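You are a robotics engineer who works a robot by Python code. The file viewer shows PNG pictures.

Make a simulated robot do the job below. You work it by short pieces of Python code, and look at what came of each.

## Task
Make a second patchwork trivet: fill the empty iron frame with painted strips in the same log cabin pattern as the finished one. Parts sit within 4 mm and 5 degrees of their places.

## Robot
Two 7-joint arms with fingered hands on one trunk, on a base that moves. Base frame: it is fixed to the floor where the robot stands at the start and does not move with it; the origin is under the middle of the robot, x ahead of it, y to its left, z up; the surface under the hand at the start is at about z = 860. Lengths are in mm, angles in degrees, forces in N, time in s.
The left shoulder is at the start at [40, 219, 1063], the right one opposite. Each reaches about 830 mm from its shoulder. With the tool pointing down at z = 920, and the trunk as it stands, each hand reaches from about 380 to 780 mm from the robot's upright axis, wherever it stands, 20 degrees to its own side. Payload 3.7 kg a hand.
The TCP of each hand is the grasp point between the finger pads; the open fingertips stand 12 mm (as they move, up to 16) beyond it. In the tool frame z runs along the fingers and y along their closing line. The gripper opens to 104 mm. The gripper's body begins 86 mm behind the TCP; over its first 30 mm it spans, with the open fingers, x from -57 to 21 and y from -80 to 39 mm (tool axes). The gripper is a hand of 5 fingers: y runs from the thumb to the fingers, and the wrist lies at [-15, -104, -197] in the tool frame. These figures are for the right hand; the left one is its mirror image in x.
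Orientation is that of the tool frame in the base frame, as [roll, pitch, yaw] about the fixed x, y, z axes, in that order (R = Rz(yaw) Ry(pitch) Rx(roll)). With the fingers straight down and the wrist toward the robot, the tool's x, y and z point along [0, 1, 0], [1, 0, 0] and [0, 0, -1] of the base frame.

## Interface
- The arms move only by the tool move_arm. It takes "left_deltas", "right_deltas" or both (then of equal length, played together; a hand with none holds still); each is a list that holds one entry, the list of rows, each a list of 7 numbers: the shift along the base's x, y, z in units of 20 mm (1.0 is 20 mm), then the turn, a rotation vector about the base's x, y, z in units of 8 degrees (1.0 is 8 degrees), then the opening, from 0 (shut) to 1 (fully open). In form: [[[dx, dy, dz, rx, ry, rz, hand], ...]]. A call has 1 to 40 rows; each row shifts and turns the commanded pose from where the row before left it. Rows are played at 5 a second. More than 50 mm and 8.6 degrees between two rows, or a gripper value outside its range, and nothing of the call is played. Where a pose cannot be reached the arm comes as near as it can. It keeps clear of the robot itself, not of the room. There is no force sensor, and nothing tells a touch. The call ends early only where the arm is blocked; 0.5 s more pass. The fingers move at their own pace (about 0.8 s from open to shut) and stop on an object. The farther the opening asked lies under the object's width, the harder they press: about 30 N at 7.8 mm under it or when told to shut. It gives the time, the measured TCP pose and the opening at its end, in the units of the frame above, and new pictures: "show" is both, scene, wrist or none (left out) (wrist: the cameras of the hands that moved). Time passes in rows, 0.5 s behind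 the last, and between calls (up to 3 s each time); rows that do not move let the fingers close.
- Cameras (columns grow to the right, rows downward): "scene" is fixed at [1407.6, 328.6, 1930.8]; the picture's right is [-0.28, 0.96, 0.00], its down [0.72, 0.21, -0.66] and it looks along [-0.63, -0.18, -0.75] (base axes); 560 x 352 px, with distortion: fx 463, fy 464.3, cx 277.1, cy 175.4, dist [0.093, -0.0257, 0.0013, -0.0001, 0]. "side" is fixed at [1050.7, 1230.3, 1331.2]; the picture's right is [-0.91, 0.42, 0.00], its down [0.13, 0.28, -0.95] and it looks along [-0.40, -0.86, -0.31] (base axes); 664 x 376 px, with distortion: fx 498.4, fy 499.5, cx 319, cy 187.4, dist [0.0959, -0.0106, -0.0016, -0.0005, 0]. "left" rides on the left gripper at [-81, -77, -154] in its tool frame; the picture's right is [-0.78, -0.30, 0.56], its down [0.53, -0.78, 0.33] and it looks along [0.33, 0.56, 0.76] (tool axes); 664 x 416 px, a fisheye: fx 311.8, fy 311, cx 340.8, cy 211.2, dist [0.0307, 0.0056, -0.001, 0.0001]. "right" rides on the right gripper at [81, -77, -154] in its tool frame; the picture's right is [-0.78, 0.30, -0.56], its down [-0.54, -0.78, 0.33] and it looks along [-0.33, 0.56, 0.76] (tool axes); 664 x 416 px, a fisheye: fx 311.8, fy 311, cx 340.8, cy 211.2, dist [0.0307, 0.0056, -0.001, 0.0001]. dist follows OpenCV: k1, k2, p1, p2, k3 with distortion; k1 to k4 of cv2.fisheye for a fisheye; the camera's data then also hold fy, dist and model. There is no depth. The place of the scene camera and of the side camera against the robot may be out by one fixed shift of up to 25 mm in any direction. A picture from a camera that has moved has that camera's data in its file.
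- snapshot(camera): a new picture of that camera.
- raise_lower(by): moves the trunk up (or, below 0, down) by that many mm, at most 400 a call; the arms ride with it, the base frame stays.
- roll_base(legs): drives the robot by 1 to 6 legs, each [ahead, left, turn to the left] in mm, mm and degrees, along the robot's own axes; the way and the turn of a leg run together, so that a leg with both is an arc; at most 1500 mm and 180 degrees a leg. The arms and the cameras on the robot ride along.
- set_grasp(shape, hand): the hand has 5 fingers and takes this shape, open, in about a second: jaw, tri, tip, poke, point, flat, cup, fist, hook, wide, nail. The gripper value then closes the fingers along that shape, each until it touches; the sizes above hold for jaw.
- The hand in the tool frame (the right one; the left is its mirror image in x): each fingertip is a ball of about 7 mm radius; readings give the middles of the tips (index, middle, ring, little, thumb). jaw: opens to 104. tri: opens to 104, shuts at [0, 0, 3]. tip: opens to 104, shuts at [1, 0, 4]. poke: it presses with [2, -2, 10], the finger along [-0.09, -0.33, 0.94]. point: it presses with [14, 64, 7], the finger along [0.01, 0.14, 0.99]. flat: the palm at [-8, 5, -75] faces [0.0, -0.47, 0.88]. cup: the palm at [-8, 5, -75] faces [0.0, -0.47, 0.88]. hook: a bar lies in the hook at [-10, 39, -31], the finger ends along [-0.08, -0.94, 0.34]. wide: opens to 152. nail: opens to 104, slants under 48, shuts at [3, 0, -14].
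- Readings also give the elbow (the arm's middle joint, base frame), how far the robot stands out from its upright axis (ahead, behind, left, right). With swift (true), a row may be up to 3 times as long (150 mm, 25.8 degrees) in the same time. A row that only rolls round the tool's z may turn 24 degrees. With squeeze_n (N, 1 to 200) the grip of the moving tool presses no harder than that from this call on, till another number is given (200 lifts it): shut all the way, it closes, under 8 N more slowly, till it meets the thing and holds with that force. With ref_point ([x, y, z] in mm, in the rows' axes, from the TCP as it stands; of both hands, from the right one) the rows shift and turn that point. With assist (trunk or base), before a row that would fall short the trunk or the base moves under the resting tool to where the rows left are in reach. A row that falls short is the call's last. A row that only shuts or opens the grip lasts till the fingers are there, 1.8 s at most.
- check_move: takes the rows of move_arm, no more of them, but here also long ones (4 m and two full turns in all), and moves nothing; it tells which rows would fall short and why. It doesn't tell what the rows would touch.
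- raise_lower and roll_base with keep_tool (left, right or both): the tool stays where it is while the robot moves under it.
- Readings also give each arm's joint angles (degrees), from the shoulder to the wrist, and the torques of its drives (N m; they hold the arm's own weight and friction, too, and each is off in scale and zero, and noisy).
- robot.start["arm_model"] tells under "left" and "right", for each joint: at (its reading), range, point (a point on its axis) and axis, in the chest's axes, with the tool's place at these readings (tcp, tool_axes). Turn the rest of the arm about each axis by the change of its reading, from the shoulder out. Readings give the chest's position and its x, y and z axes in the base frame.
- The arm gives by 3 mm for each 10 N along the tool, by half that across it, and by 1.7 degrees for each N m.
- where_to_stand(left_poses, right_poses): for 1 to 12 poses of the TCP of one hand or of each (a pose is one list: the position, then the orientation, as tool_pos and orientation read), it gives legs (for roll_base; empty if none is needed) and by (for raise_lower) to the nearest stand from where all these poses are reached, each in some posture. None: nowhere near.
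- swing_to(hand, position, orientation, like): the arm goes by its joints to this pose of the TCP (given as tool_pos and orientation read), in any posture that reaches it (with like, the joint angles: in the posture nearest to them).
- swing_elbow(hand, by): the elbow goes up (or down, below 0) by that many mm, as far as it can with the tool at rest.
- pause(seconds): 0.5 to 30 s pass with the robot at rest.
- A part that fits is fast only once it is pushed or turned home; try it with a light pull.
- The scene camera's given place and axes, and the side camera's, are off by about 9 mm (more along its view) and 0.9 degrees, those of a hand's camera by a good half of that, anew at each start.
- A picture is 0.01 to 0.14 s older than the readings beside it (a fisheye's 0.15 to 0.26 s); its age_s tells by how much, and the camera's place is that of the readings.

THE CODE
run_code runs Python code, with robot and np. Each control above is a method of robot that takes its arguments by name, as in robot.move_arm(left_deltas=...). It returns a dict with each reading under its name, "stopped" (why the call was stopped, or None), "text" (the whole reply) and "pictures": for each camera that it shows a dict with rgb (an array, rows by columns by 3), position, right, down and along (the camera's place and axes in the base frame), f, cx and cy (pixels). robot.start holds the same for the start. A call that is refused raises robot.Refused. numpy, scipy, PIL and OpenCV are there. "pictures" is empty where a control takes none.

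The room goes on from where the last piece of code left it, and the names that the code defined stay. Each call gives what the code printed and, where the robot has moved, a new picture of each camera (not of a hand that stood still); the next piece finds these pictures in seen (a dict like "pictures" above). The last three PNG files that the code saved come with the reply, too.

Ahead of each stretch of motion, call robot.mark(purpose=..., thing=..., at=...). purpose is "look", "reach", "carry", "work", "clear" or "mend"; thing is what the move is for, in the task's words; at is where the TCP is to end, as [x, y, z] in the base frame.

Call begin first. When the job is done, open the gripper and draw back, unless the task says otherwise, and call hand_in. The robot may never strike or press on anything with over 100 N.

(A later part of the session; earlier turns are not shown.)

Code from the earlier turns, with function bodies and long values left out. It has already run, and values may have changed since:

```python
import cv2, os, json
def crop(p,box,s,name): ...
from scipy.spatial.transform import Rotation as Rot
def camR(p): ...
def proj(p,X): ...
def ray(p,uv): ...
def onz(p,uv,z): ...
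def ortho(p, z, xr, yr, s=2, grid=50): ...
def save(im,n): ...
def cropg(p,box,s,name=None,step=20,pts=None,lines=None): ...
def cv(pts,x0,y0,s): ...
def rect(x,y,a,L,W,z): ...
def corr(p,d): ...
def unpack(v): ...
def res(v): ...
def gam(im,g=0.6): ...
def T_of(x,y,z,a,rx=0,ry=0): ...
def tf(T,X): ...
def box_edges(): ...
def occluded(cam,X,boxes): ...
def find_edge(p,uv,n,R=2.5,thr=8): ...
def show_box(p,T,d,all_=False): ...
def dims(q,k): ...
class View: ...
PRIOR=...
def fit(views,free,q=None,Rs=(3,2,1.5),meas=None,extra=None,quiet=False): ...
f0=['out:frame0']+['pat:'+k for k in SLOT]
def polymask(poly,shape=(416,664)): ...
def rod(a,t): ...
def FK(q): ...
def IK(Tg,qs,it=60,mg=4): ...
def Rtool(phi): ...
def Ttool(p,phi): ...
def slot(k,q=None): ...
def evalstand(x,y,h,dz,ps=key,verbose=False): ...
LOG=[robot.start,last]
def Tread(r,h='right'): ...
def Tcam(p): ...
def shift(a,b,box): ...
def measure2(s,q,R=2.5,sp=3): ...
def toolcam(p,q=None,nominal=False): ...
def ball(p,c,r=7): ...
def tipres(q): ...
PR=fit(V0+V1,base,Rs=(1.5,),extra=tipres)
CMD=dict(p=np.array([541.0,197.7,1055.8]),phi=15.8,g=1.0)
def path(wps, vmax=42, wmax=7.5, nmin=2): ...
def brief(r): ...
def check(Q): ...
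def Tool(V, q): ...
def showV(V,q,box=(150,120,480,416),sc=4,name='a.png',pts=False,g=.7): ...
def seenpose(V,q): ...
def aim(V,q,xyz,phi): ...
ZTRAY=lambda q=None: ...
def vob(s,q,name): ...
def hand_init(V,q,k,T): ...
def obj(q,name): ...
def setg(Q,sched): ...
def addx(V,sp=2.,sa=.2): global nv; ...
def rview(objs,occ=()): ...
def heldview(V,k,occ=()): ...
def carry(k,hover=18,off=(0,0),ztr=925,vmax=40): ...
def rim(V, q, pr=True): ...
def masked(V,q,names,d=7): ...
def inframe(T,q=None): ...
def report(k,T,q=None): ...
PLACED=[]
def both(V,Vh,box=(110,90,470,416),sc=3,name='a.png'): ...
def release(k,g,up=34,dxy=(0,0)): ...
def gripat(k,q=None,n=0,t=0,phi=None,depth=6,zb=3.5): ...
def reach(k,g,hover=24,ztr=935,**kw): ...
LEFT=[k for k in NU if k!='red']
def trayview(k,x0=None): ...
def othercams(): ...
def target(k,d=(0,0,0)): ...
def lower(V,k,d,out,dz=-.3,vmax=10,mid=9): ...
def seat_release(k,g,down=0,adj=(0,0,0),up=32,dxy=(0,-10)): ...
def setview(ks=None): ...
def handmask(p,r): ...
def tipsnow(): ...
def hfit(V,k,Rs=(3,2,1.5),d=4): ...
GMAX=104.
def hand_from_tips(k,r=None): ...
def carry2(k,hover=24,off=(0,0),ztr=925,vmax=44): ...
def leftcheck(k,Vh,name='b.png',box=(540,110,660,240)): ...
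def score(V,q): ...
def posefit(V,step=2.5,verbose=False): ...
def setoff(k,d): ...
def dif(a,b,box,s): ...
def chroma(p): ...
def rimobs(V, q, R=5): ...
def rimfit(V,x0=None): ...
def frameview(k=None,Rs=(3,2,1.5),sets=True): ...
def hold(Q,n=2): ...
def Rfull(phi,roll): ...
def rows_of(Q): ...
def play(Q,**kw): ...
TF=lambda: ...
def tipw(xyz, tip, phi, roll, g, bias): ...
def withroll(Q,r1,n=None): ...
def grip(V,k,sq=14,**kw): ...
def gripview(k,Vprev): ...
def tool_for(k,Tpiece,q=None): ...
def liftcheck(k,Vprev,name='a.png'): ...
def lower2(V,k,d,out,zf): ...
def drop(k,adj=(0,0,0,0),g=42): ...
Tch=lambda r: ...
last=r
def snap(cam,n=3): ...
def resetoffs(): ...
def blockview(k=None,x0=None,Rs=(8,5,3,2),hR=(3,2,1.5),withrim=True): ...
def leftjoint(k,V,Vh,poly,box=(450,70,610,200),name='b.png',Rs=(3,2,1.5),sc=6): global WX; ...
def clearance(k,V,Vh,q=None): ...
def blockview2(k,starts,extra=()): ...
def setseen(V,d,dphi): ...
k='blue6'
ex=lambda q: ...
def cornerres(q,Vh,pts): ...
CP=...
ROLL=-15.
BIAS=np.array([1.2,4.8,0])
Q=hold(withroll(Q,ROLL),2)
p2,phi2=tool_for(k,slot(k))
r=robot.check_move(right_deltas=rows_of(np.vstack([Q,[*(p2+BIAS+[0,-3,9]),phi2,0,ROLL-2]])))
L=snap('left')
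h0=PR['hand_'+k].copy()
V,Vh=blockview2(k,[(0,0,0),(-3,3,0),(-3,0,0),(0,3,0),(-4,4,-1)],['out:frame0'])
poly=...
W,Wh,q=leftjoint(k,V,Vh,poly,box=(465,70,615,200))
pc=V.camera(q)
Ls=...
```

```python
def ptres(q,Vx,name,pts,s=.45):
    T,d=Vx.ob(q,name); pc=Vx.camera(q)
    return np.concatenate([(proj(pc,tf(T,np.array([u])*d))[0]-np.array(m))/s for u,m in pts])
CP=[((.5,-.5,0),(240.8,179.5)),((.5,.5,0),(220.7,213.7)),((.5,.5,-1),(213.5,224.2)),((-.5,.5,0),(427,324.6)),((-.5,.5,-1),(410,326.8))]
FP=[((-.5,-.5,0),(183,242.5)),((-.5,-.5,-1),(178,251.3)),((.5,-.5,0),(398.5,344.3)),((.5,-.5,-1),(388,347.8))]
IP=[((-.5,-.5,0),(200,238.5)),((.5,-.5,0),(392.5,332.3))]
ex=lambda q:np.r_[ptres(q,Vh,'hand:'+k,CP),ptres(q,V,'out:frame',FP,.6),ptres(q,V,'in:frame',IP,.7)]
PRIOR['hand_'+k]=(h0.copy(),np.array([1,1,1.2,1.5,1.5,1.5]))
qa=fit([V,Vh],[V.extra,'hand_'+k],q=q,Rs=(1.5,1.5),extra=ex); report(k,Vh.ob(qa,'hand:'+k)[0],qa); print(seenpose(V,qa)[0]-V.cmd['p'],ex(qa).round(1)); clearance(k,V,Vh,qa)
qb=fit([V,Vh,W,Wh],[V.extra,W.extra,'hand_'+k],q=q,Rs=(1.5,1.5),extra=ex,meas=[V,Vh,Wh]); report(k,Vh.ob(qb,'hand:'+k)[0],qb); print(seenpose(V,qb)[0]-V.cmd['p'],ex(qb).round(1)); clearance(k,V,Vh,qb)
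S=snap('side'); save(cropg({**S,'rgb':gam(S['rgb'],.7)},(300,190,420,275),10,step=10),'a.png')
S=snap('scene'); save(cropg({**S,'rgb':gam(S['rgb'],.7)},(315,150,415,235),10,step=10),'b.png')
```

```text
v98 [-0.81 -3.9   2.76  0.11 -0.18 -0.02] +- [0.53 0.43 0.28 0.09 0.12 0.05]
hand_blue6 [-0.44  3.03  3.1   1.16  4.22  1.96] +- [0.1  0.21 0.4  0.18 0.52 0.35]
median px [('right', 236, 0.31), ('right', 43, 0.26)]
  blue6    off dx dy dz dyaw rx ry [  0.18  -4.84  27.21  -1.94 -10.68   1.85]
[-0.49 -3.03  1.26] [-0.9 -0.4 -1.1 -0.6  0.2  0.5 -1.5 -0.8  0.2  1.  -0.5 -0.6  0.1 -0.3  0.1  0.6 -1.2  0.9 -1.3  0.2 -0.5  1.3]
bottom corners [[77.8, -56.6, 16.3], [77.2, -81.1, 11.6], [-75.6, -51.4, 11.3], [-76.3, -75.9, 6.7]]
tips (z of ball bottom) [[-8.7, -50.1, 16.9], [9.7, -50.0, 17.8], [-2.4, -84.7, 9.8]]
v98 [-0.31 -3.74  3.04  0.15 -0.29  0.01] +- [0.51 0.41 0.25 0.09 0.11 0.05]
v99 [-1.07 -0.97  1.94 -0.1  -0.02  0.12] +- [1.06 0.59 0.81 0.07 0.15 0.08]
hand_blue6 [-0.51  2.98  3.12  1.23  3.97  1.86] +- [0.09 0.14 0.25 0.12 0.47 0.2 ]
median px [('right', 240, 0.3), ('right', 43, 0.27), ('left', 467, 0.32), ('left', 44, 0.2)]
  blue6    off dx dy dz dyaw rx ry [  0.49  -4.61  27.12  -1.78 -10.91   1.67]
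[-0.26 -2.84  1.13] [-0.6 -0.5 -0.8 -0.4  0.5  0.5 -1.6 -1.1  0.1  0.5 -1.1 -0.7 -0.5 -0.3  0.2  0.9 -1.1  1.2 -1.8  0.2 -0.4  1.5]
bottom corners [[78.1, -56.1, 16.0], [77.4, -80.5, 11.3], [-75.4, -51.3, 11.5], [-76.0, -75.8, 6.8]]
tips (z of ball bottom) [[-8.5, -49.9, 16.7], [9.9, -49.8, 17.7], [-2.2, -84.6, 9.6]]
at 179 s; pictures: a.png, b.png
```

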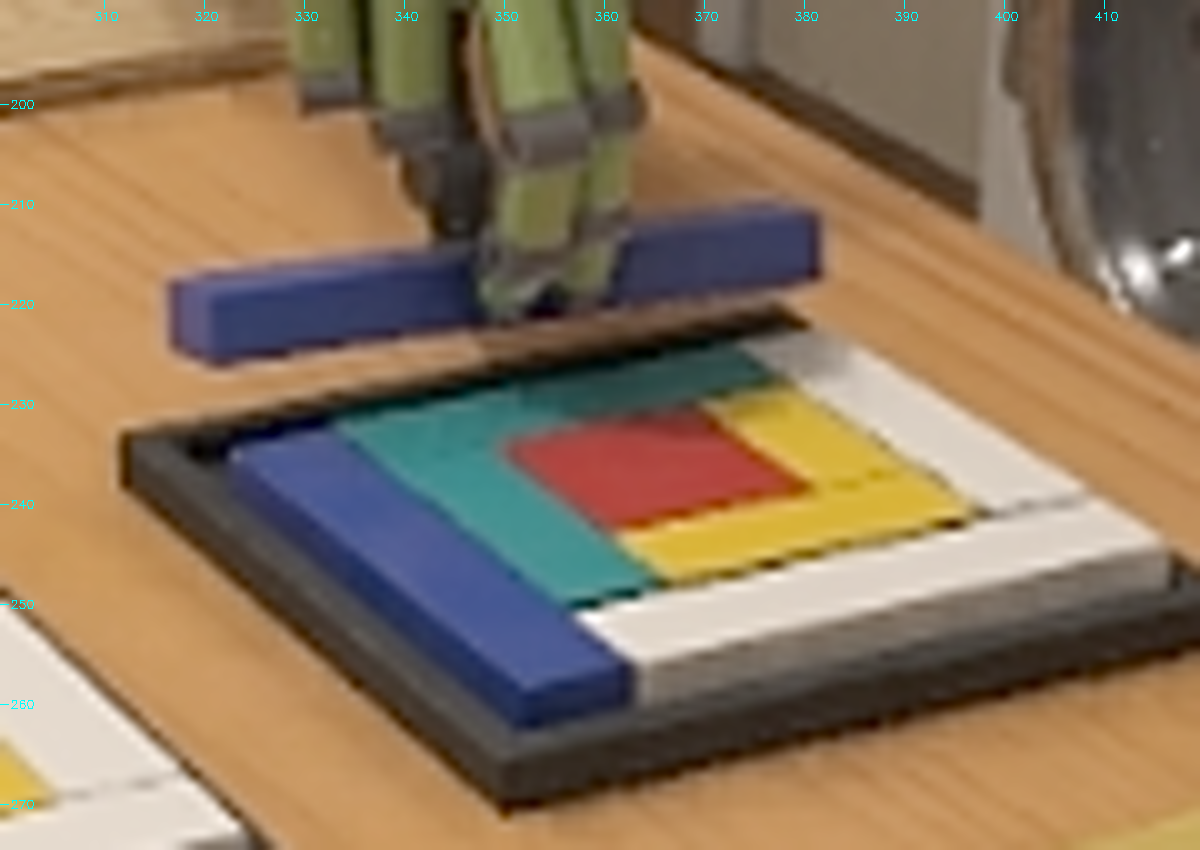

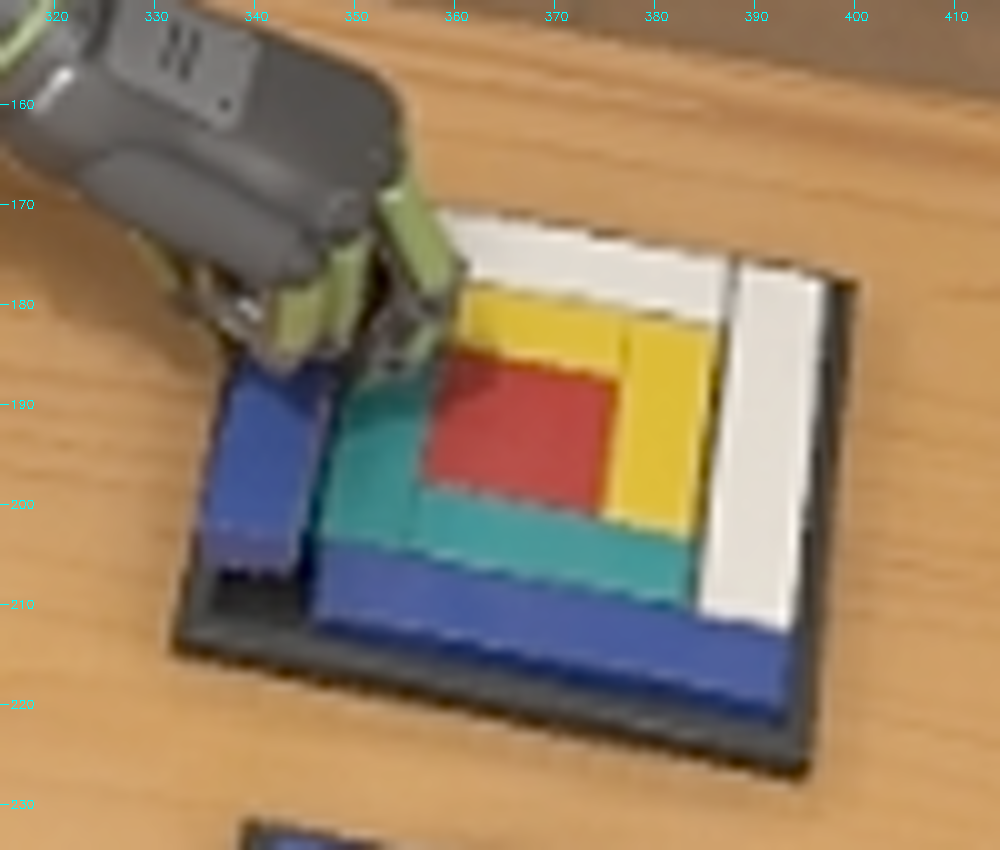

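```python
def fixedview(cam,k,Vh,poly,x0=None):
    S=snap(cam); m=np.zeros(S['rgb'].shape[:2],np.uint8)
    for pl in poly: cv2.fillPoly(m,[np.array(pl,np.int32)],1)
    m=m>0; so=['set:'+s for s in PLACED]
    X=View(cam,S,['out:frame','out:frame0']+f0[1:]+so,m); addx(X,3,.1)
    if k:
        mk=np.zeros(m.shape,np.uint8); cv2.fillPoly(mk,[cv2.convexHull(np.concatenate(show_box(X.camera(PR),*Vh.ob(PR,'hand:'+k))).astype(np.int32))],1); X.mask=m|(cv2.dilate(mk,np.ones((5,5)))>0)
    PR.update(fit([X],[X.extra],Rs=(2,1.5,1.2))); Xh=None
    if k:
        Xh=View(cam,S,['hand:'+k],m,occ=so); Xh.extra=X.extra; Xh.ob=lambda q,n:(Vh.ob(q,n) if n.startswith('hand:') else obj(q,n))
    return X,Xh
PR.update({n:qb[n] for n in (V.extra,W.extra,'hand_'+k)})
X,Xh=fixedview('side',k,Vh,[[(325,150),(368,150),(365,224),(345,224),(335,208),(325,203)]])
qc=fit([V,Vh,W,Wh,X,Xh],[V.extra,W.extra,X.extra,'hand_'+k],Rs=(1.5,1.5),extra=ex,meas=[V,Vh,Wh,Xh]); report(k,Vh.ob(qc,'hand:'+k)[0],qc); print(seenpose(V,qc)[0]-V.cmd['p']); clearance(k,V,Vh,qc)
pc=X.camera(qc); pc['rgb']=gam(pc['rgb'],.7)
save(cropg(pc,(300,190,430,275),10,step=10,lines=show_box(pc,*Vh.ob(qc,'hand:'+k))+sum([show_box(pc,*obj(qc,n)) for n in ('out:frame','set:blue5','set:white5')],[]),pts=Xh.obs['hand:'+k][1]),'a.png')
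```

```text
v100 [ 0.14 -0.67  0.99 -0.05 -0.01 -0.01] +- [1.18 0.98 0.89 0.05 0.07 0.04]
median px [('side', 685, 0.17)]
v98 [-0.24 -3.79  2.89  0.14 -0.31 -0.01] +- [0.49 0.37 0.22 0.08 0.11 0.05]
v99 [-1.03 -0.99  1.83 -0.1  -0.03  0.12] +- [1.06 0.59 0.8  0.07 0.15 0.08]
v100 [ 0.04 -0.73  0.83 -0.05 -0.01 -0.01] +- [1.16 0.97 0.89 0.05 0.06 0.04]
hand_blue6 [-0.49  2.96  3.15  1.21  3.6   1.98] +- [0.08 0.14 0.24 0.11 0.44 0.17]
median px [('right', 235, 0.3), ('right', 42, 0.23), ('left', 467, 0.32), ('left', 44, 0.21), ('side', 685, 0.17), ('side', 34, 0.21)]
  blue6    off dx dy dz dyaw rx ry [  0.41  -4.69  27.28  -1.82 -11.26   1.79]
[-0.32 -2.93  1.25]
bottom corners [[78.0, -56.2, 16.4], [77.4, -80.6, 11.5], [-75.4, -51.3, 11.6], [-76.0, -75.7, 6.7]]
tips (z of ball bottom) [[-8.6, -50.0, 16.9], [9.8, -49.8, 17.8], [-2.2, -84.6, 9.8]]
at 179 s; pictures: a.png
```

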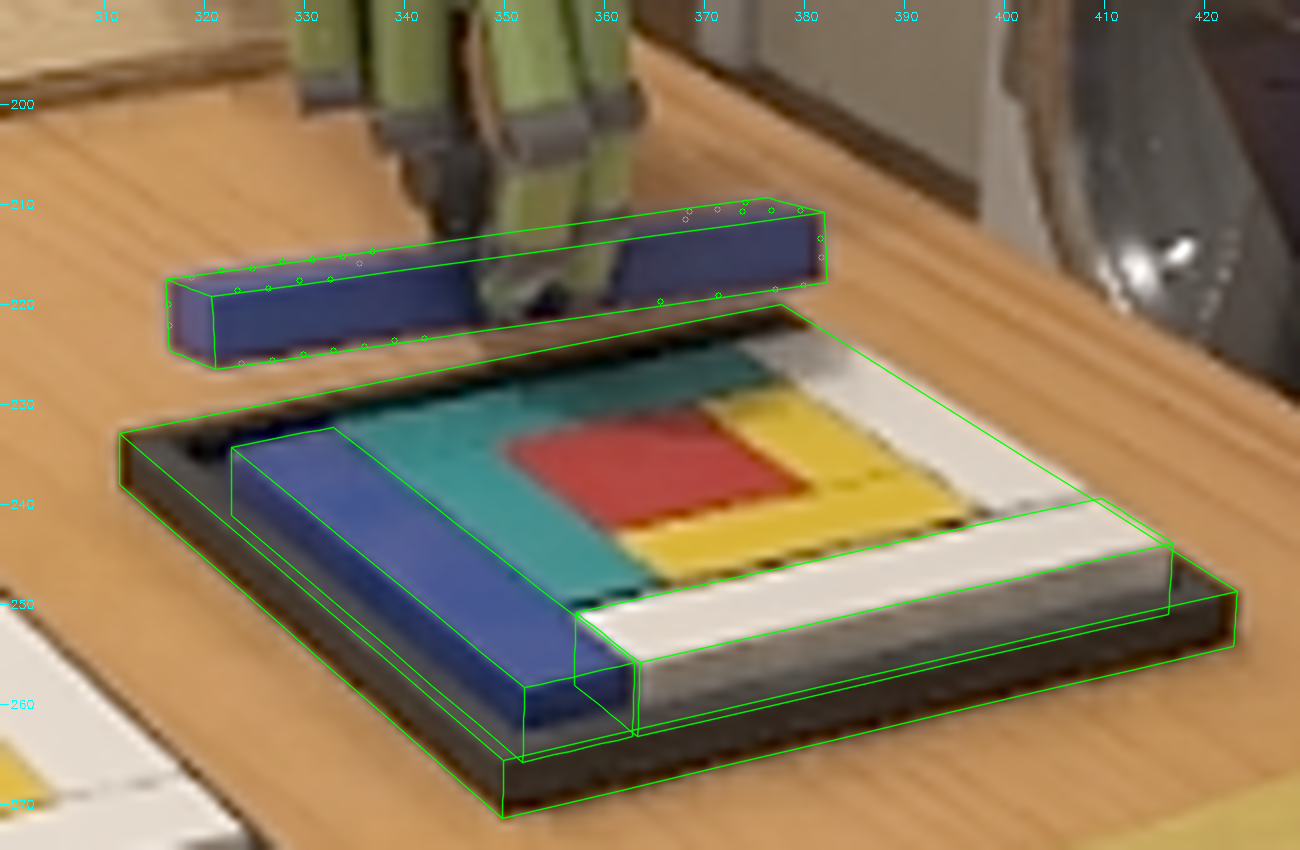

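```python
PR.update({n:qc[n] for n in (V.extra,'hand_'+k)})
def rawmove(steps,g,**kw):
    # steps: cumulative (shift xyz, rotation vector in degrees) from the present commanded pose
    global last
    R=[];pp=np.zeros(3);Rp=Rot.identity()
    for (d,rv),gg in zip(steps,g):
        Rn=Rot.from_rotvec(np.radians(rv)); R.append([float(x) for x in (*((np.array(d)-pp)/20),*(np.degrees((Rn*Rp.inv()).as_rotvec())/8),round(gg/GMAX,4))]); pp=np.array(d,float); Rp=Rn
    r=robot.move_arm(right_deltas=[R],**kw); last=r; LOG.append(r)
    CMD.update(p=CMD['p']+pp,phi=CMD['phi']+float(steps[-1][1][2]),g=g[-1]/GMAX); brief(r)
    if r['stopped']: print(r['text'])
    return r
def plan6(V,Vh,yin,zin,q=None):
    q=q or PR; T,d=Vh.ob(q,'hand:'+k); F=TF(); tcp=Tool(V,q)[:3,3]
    ax=T[:3,0]*np.sign(T[:3,0]@F[:3,0]); rv=np.cross(ax,F[:3,0]); Rr=Rot.from_rotvec(rv)
    C=tf(T,np.array([[a*.5,b*.5,-1] for a in(-1,1) for b in(-1,1)])*d); C=tf(np.linalg.inv(F),Rr.apply(C-tcp)+tcp); inner=C[np.argsort(-C[:,1])[:2]].mean(0)
    return F[:3,:3]@(np.array([0,yin,zin])-inner),np.degrees(rv)
dA,rv=plan6(V,Vh,-54.0,4.5); dB,_=plan6(V,Vh,-53.9,-.8); dC,_=plan6(V,Vh,-53.3,-1.6); dD,_=plan6(V,Vh,-52.3,-1.8); dE,_=plan6(V,Vh,-51.5,-1.8); print(dA,dB,dE,rv)
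steps=[(dA*[.7,.7,.35],rv*.7),(dA,rv),(dB,rv),(dC,rv),(dD,rv),(dE,rv),(dE,rv),(dE,rv)]
rawmove(steps,[0]*8)
h0=PR['hand_'+k].copy(); PRIOR['hand_'+k]=(h0.copy(),np.array([.3,.3,.3,.5,.7,.4]))
d0=camR(V.p).T@PR[V.extra][:3]
V,Vh=blockview2(k,[d0,d0+[0,1,-1]],['out:frame0']); both(V,Vh,(160,90,480,370),4)
poly=[[(664,0),(630,15),(565,35),(544,92),(544,108),(553,122),(558,135),(571,135),(575,108),(582,100),(596,100),(589,118),(587,134),(598,134),(630,110),(664,75)]]
W,Wh,q=leftjoint(k,V,Vh,poly,box=(465,70,615,200)); clearance(k,V,Vh); clearance(k,V,Vh,q); print(h0)
```

```text
[-0.59 -0.32 -9.47] [ -0.6   -0.22 -14.77] [ -0.66   2.18 -15.77] [-0.05  1.79  1.82]
t 181.4 stopped None | pos [557.6, 314.7, 890.4] cmd [556.6 318.2 890.3] | ori [165.0, -1.7, -179.3] cmd yaw 181.1 | gap 16.1 cmd 0.0
  tips [[9.3, 14.1, 5.2], [-9.1, 15.3, 4.4], [-25.0, -4.3, -66.8], [-37.5, -5.4, -69.7], [0.5, -19.9, 4.1]] 
  q [92.9, 41.2, -95.9, 94.8, 95.9, -34.0, -3.1] elbow [555.0, -127.8, 1075.1] chest [75.9, 36.7, 1064.8]
[-1.17  4.62  0.12] 111 [ 3.46 -1.86 -0.92] -0.67 [ 0.44  0.14 -0.12]
[-1.17  5.62 -0.88] 110 [ 3.46 -1.87 -0.93] -0.66 [ 0.44  0.15 -0.13]
hand_blue6 [-0.05  3.18  2.94  2.14  4.05  2.19] +- [0.12 0.18 0.27 0.22 0.5  0.34]
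median px [('right', 38, 0.23)]
  blue6    off dx dy dz dyaw rx ry [  3.32  -1.69   9.05   0.69 -11.33   1.04]
left [-1.86 -1.19  2.41 -0.17  0.12  0.03] 0.34 458
v101 [-1.25 -2.99  6.35  0.36  0.21  0.1 ] +- [0.53 0.35 0.22 0.08 0.13 0.08]
v102 [-1.96 -1.41  1.88 -0.2   0.1   0.04] +- [1.11 0.61 0.89 0.07 0.16 0.08]
hand_blue6 [-0.08  3.1   2.71  2.01  4.18  2.41] +- [0.12 0.17 0.26 0.2  0.49 0.3 ]
median px [('right', 169, 0.32), ('right', 37, 0.19), ('left', 458, 0.34), ('left', 16, 0.53)]
  blue6    off dx dy dz dyaw rx ry [  3.35  -1.18   8.3    0.3  -11.25   1.12]
seen-cmd [ 3.45 -1.49 -1.47] -0.91
bottom corners [[80.1, -49.8, -2.8], [80.5, -74.2, -7.7], [-73.4, -51.6, -5.6], [-73.0, -76.0, -10.5]]
tips (z of ball bottom) [[-5.9, -47.1, -0.8], [12.6, -46.4, -0.2], [2.3, -80.3, -8.9]]
bottom corners [[80.3, -49.8, -3.5], [80.5, -74.2, -8.3], [-73.2, -50.6, -6.5], [-73.0, -75.0, -11.3]]
tips (z of ball bottom) [[-5.8, -46.7, -1.3], [12.6, -46.1, -0.7], [2.2, -79.9, -9.5]]
[-0.49  2.96  3.15  1.21  3.6   1.98]
at 181 s; pictures: scene, right, side, a.png, b.png
```

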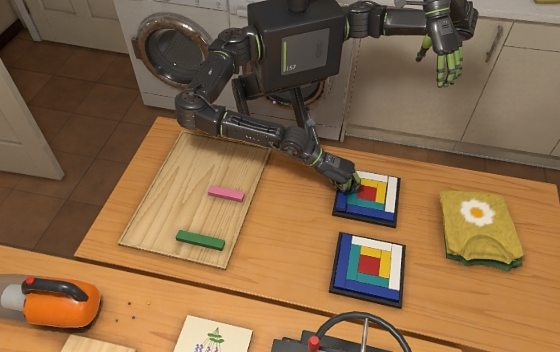

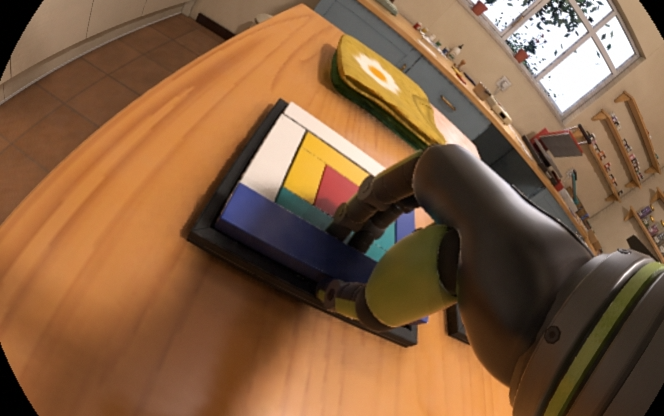

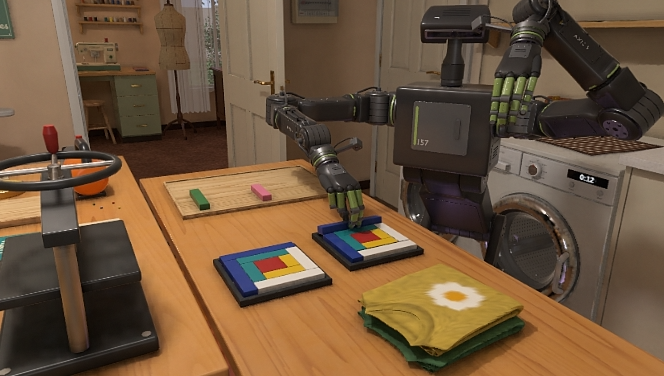

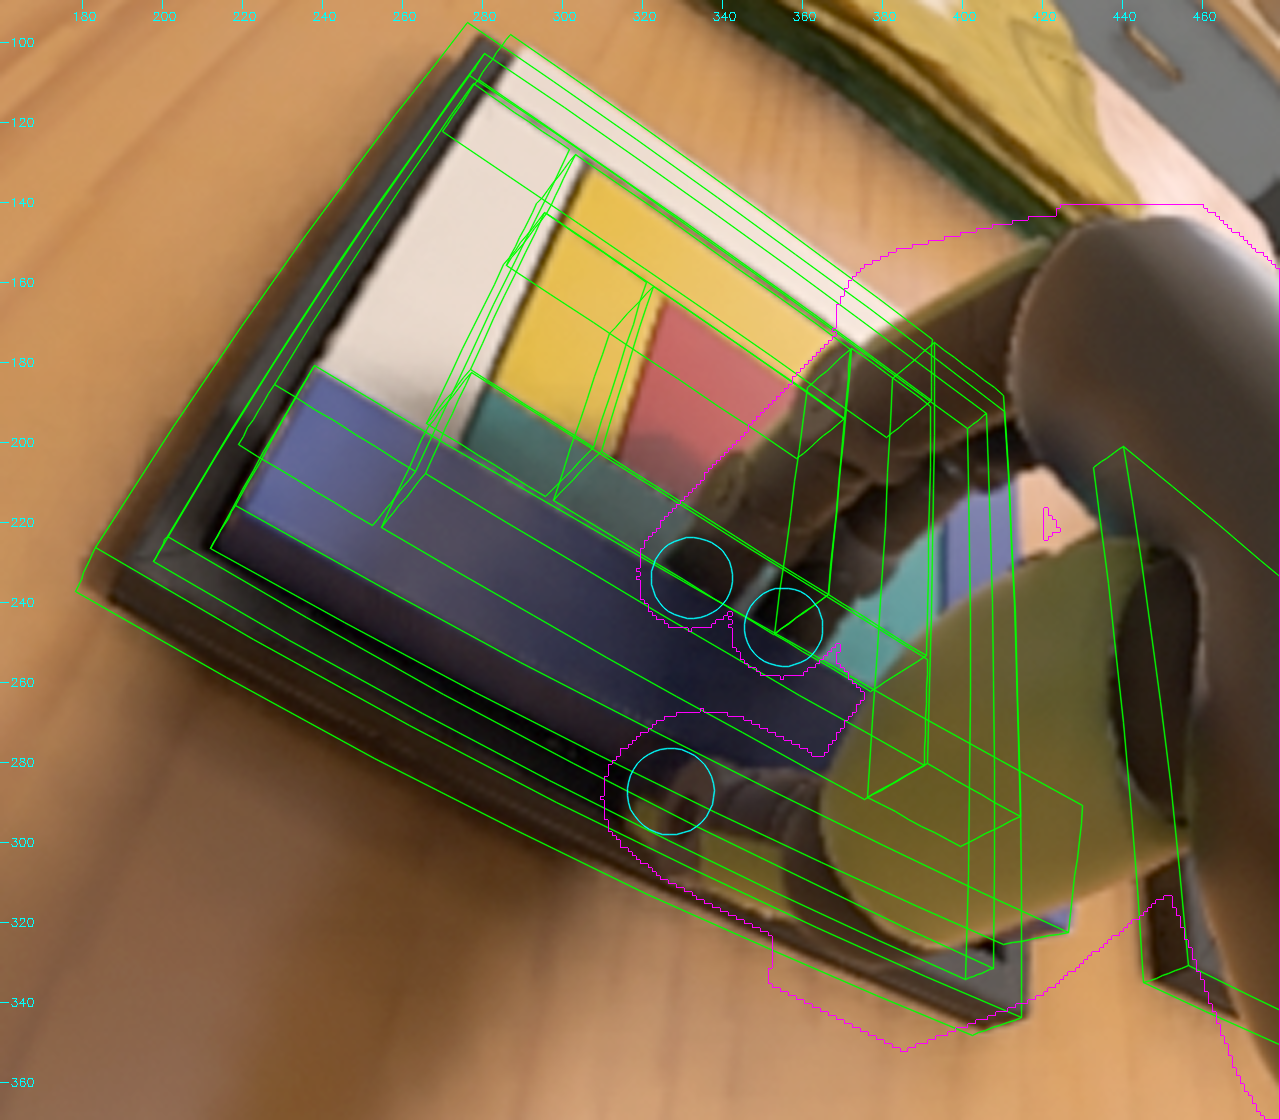

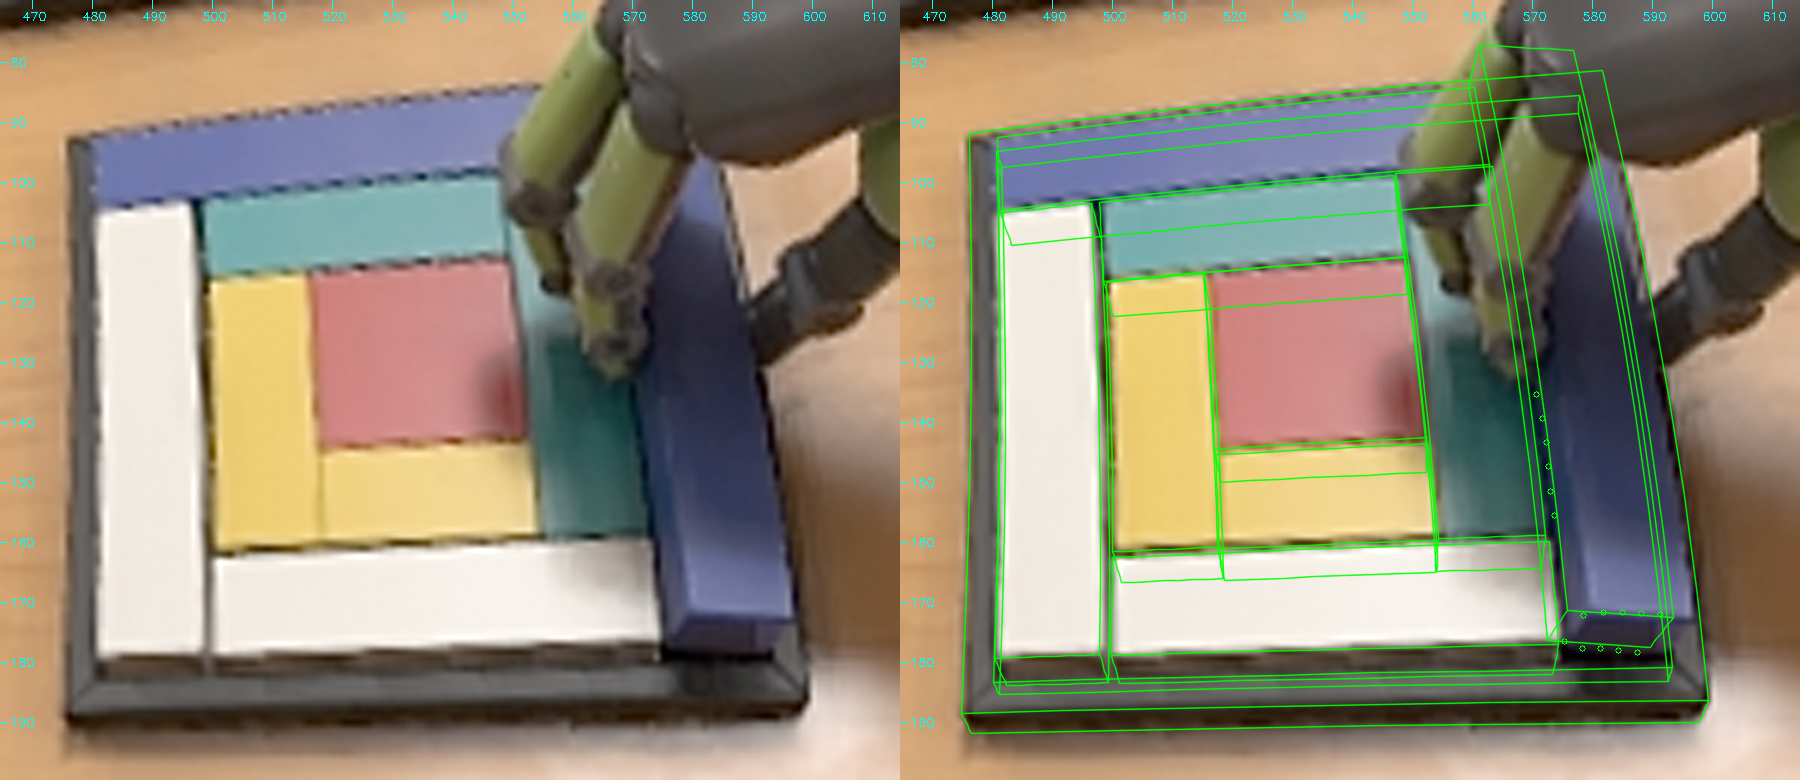

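```python
pc=dict(V.p); pc['rgb']=gam(pc['rgb'],.4)
save(np.hstack([cropg(pc,(180,170,260,260),10,step=10),cropg(pc,(390,270,470,360),10,step=10)]),'a.png')
save(cropg(pc,(265,90,345,180),10,step=10),'b.png')
pl=dict(W.p); pl['rgb']=gam(pl['rgb'],.5); save(cropg(pl,(555,140,610,195),16,step=5),'c.png')
```

```text
at 181 s; pictures: a.png, b.png, c.png
```

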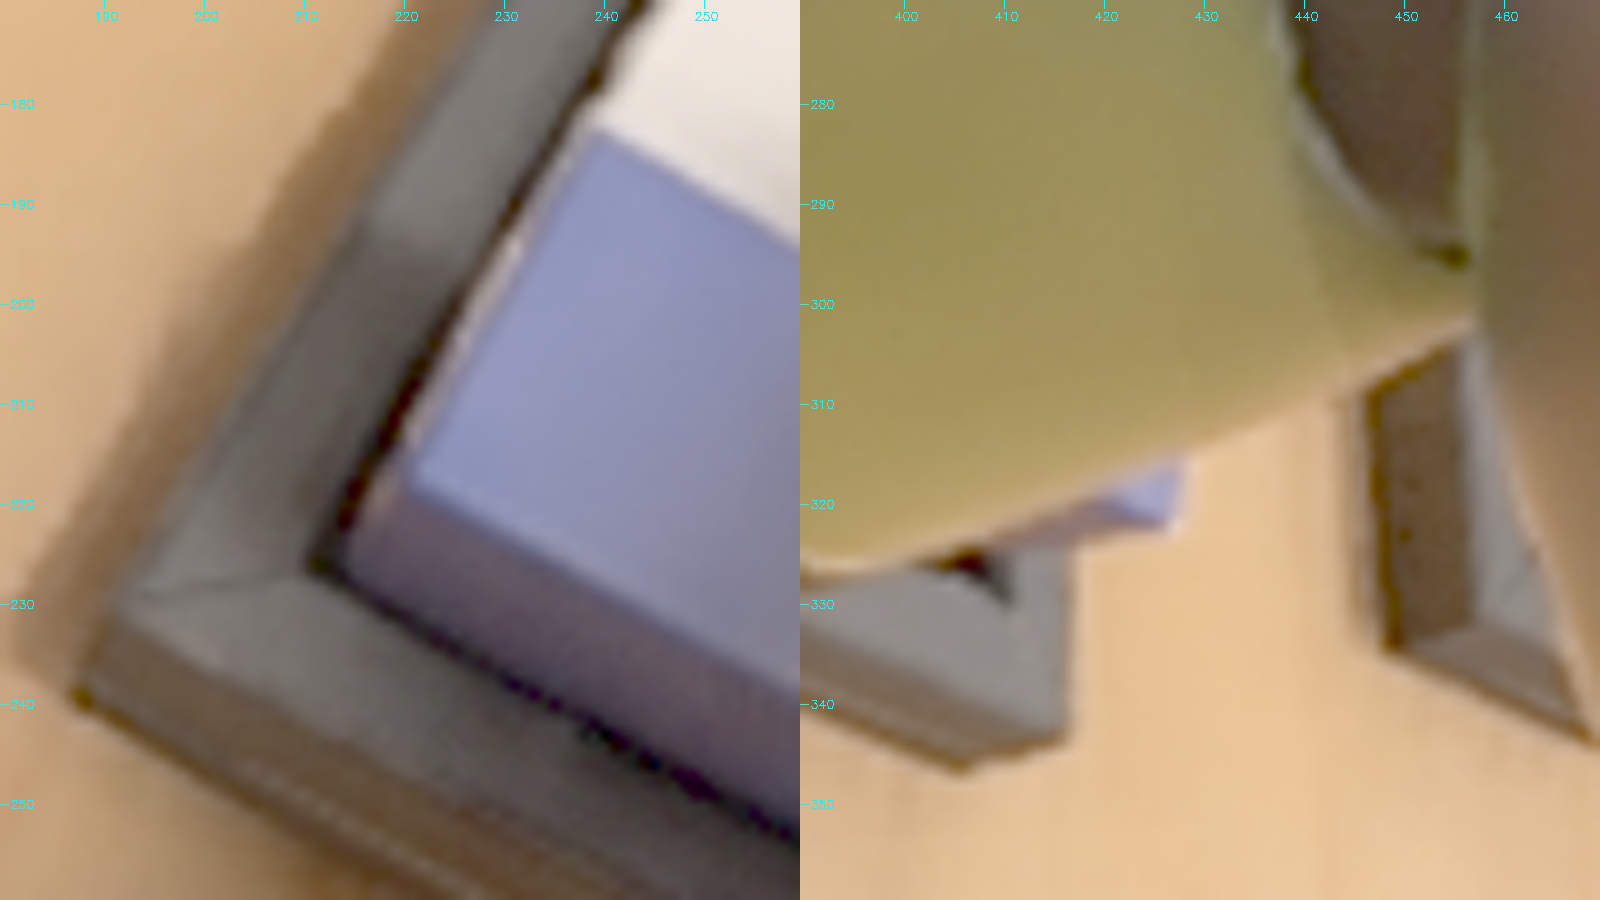

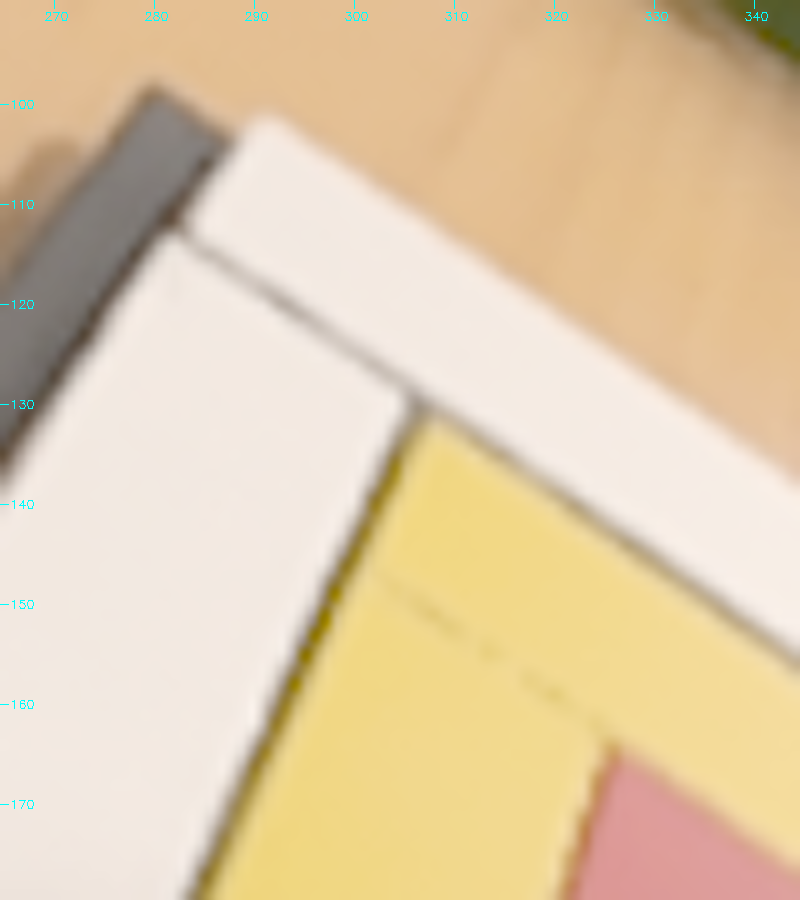

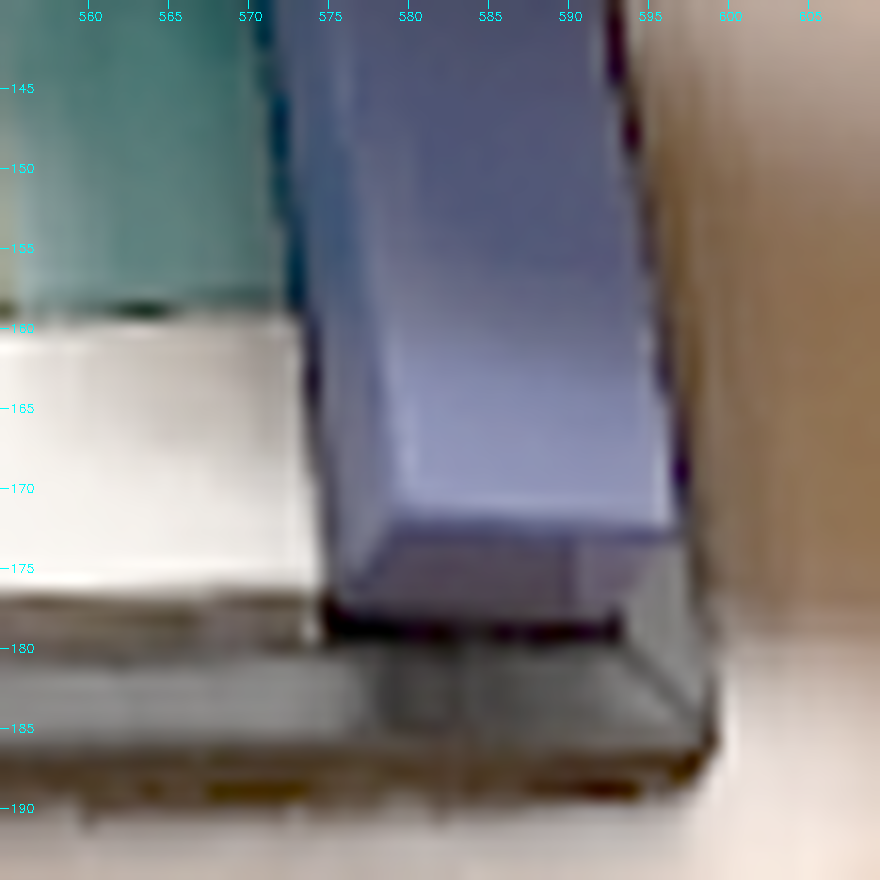

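```python
CP=[((.5,-.5,0),(238.8,181.8)),((.5,.5,0),(219.8,217.3)),((.5,.5,-1),(213,226.8)),((-.5,.5,0),(427,322.6))]
FP=[((-.5,-.5,0),(191,230.3)),((-.5,-.5,-1),(186,240)),((.5,-.5,0),(416.5,343.7)),((.5,-.5,-1),(405.7,347.2)),((-.5,.5,0),(279.8,97.5))]
IP=[((-.5,-.5,0),(209.3,227.3)),((.5,-.5,0),(411,330.7))]
LP=[((.5,-.5,0),(578.8,171.6)),((.5,.5,0),(597,172.6)),((.5,-.5,-1),(575.3,177.3)),((.5,.5,-1),(593.2,178))]
exr=lambda q:np.r_[ptres(q,Vh,'hand:'+k,CP),ptres(q,V,'out:frame',FP,.6),ptres(q,V,'in:frame',IP,.7),ptres(q,V,'out:frame0',[((-.5,-.5,-1),(448,335.3))],.8),ptres(q,V,'set:white5',[((-.5,.5,0),(291.3,100.5))] if obj(PR,'set:white5')[0][0,0]>0 else [((.5,-.5,0),(291.3,100.5))],.6)]
ex=lambda q:np.r_[exr(q),ptres(q,Wh,'hand:'+k,LP,.5)]
PRIOR['hand_'+k]=(h0.copy(),np.array([.5,.5,.5,1.5,1.5,1.]))
V.obs={}; Vh.obs={}
qa=fit([V,Vh],[V.extra,'hand_'+k],Rs=(1,),meas=[],extra=exr); print(exr(qa).round(1)); print(seenpose(V,qa)[0]-V.cmd['p']); clearance(k,V,Vh,qa)
PR.update({n:qa[n] for n in (V.extra,'hand_'+k)})
X,Xh=fixedview('side',k,Vh,[[(325,150),(368,150),(367,232),(346,232),(335,215),(325,210)]])
qc=fit([V,Vh,W,Wh,X,Xh],[V.extra,W.extra,X.extra,'hand_'+k],Rs=(1.5,1.2),extra=ex,meas=[V,Vh,Wh,Xh]); report(k,Vh.ob(qc,'hand:'+k)[0],qc); print(seenpose(V,qc)[0]-V.cmd['p'],ex(qc).round(1)); clearance(k,V,Vh,qc)
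showV(V,qc,(160,90,480,370),4,'a.png')
pl=W.camera(qc); pl['rgb']=gam(pl['rgb'],.5); Ls=sum([show_box(pl,*obj(qc,n))for n in ['set:white4','set:teal4','out:frame']],[])+show_box(pl,*obj(qc,'in:frame'),True)+show_box(pl,*Vh.ob(qc,'hand:'+k))
save(cropg(pl,(555,140,610,195),16,step=5,lines=Ls),'b.png')
pc=X.camera(qc); pc['rgb']=gam(pc['rgb'],.7)
save(cropg(pc,(300,190,430,275),10,step=10,lines=show_box(pc,*Vh.ob(qc,'hand:'+k))+sum([show_box(pc,*obj(qc,n)) for n in ('out:frame','set:blue5','set:white5')],[]),pts=Xh.obs['hand:'+k][1]),'c.png')
```

```text
v101 [-2.87 -5.78  1.93  0.06 -0.1  -0.05] +- [0.73 0.49 0.39 0.12 0.17 0.09]
hand_blue6 [-0.72  3.16  3.04  2.38  3.05  2.04] +- [0.14 0.23 0.39 0.21 0.94 0.41]
median px []
[ 0.6 -0.4 -1.  -0.8  0.4  1.1 -0.1 -0.2  0.4 -0.5  0.3  0.7  1.6 -0.6 -0.7  0.6  0.7  0.1 -0.8 -0.4 -0.4  0.8 -0.9 -1.  -0.8  0. ]
[-0.97 -4.01  0.71]
bottom corners [[76.2, -51.5, -1.3], [76.7, -75.8, -6.4], [-77.3, -53.7, -3.4], [-76.9, -78.0, -8.5]]
tips (z of ball bottom) [[-10.3, -49.1, 0.8], [8.1, -48.4, 1.3], [-2.3, -82.4, -7.2]]
v103 [-0.06 -0.89  0.94 -0.06 -0.   -0.01] +- [1.22 1.09 0.89 0.06 0.07 0.04]
median px [('side', 636, 0.17)]
v101 [-2.04 -5.38  1.83  0.17 -0.23 -0.05] +- [0.43 0.27 0.17 0.06 0.1  0.05]
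v102 [-1.05 -1.03  1.36 -0.12 -0.06  0.12] +- [1.1  0.61 0.83 0.07 0.15 0.08]
v103 [-0.6  -0.92  0.79 -0.06  0.03 -0.01] +- [1.17 1.06 0.89 0.06 0.07 0.04]
hand_blue6 [-0.71  3.23  3.37  2.45  3.76  1.83] +- [0.11 0.14 0.21 0.13 0.51 0.18]
median px [('right', 224, 0.3), ('right', 39, 0.74), ('left', 458, 0.35), ('left', 40, 0.49), ('side', 636, 0.17), ('side', 26, 0.18)]
  blue6    off dx dy dz dyaw rx ry [ -0.17  -3.87  11.35   1.08 -11.26   0.49]
[-0.66 -4.    0.97] [ 0.7 -0.7 -0.5 -1.2  0.2  1.3  0.4 -0.3 -0.5 -0.9 -0.5  0.4  0.9 -0.3 -1.3  0.9  0.5  0.6 -1.6 -0.7 -1.   1.  -1.1 -0.6 -1.1  0.5  0.6  1.1 -0.1  1.   0.8
  0.2 -0.4  0.6]
bottom corners [[76.4, -51.4, -1.3], [76.9, -75.8, -6.1], [-77.1, -54.3, -2.6], [-76.6, -78.7, -7.5]]
tips (z of ball bottom) [[-10.0, -49.1, 1.1], [8.4, -48.4, 1.5], [-2.0, -82.4, -6.9]]
at 181 s; pictures: a.png, b.png, c.png
```

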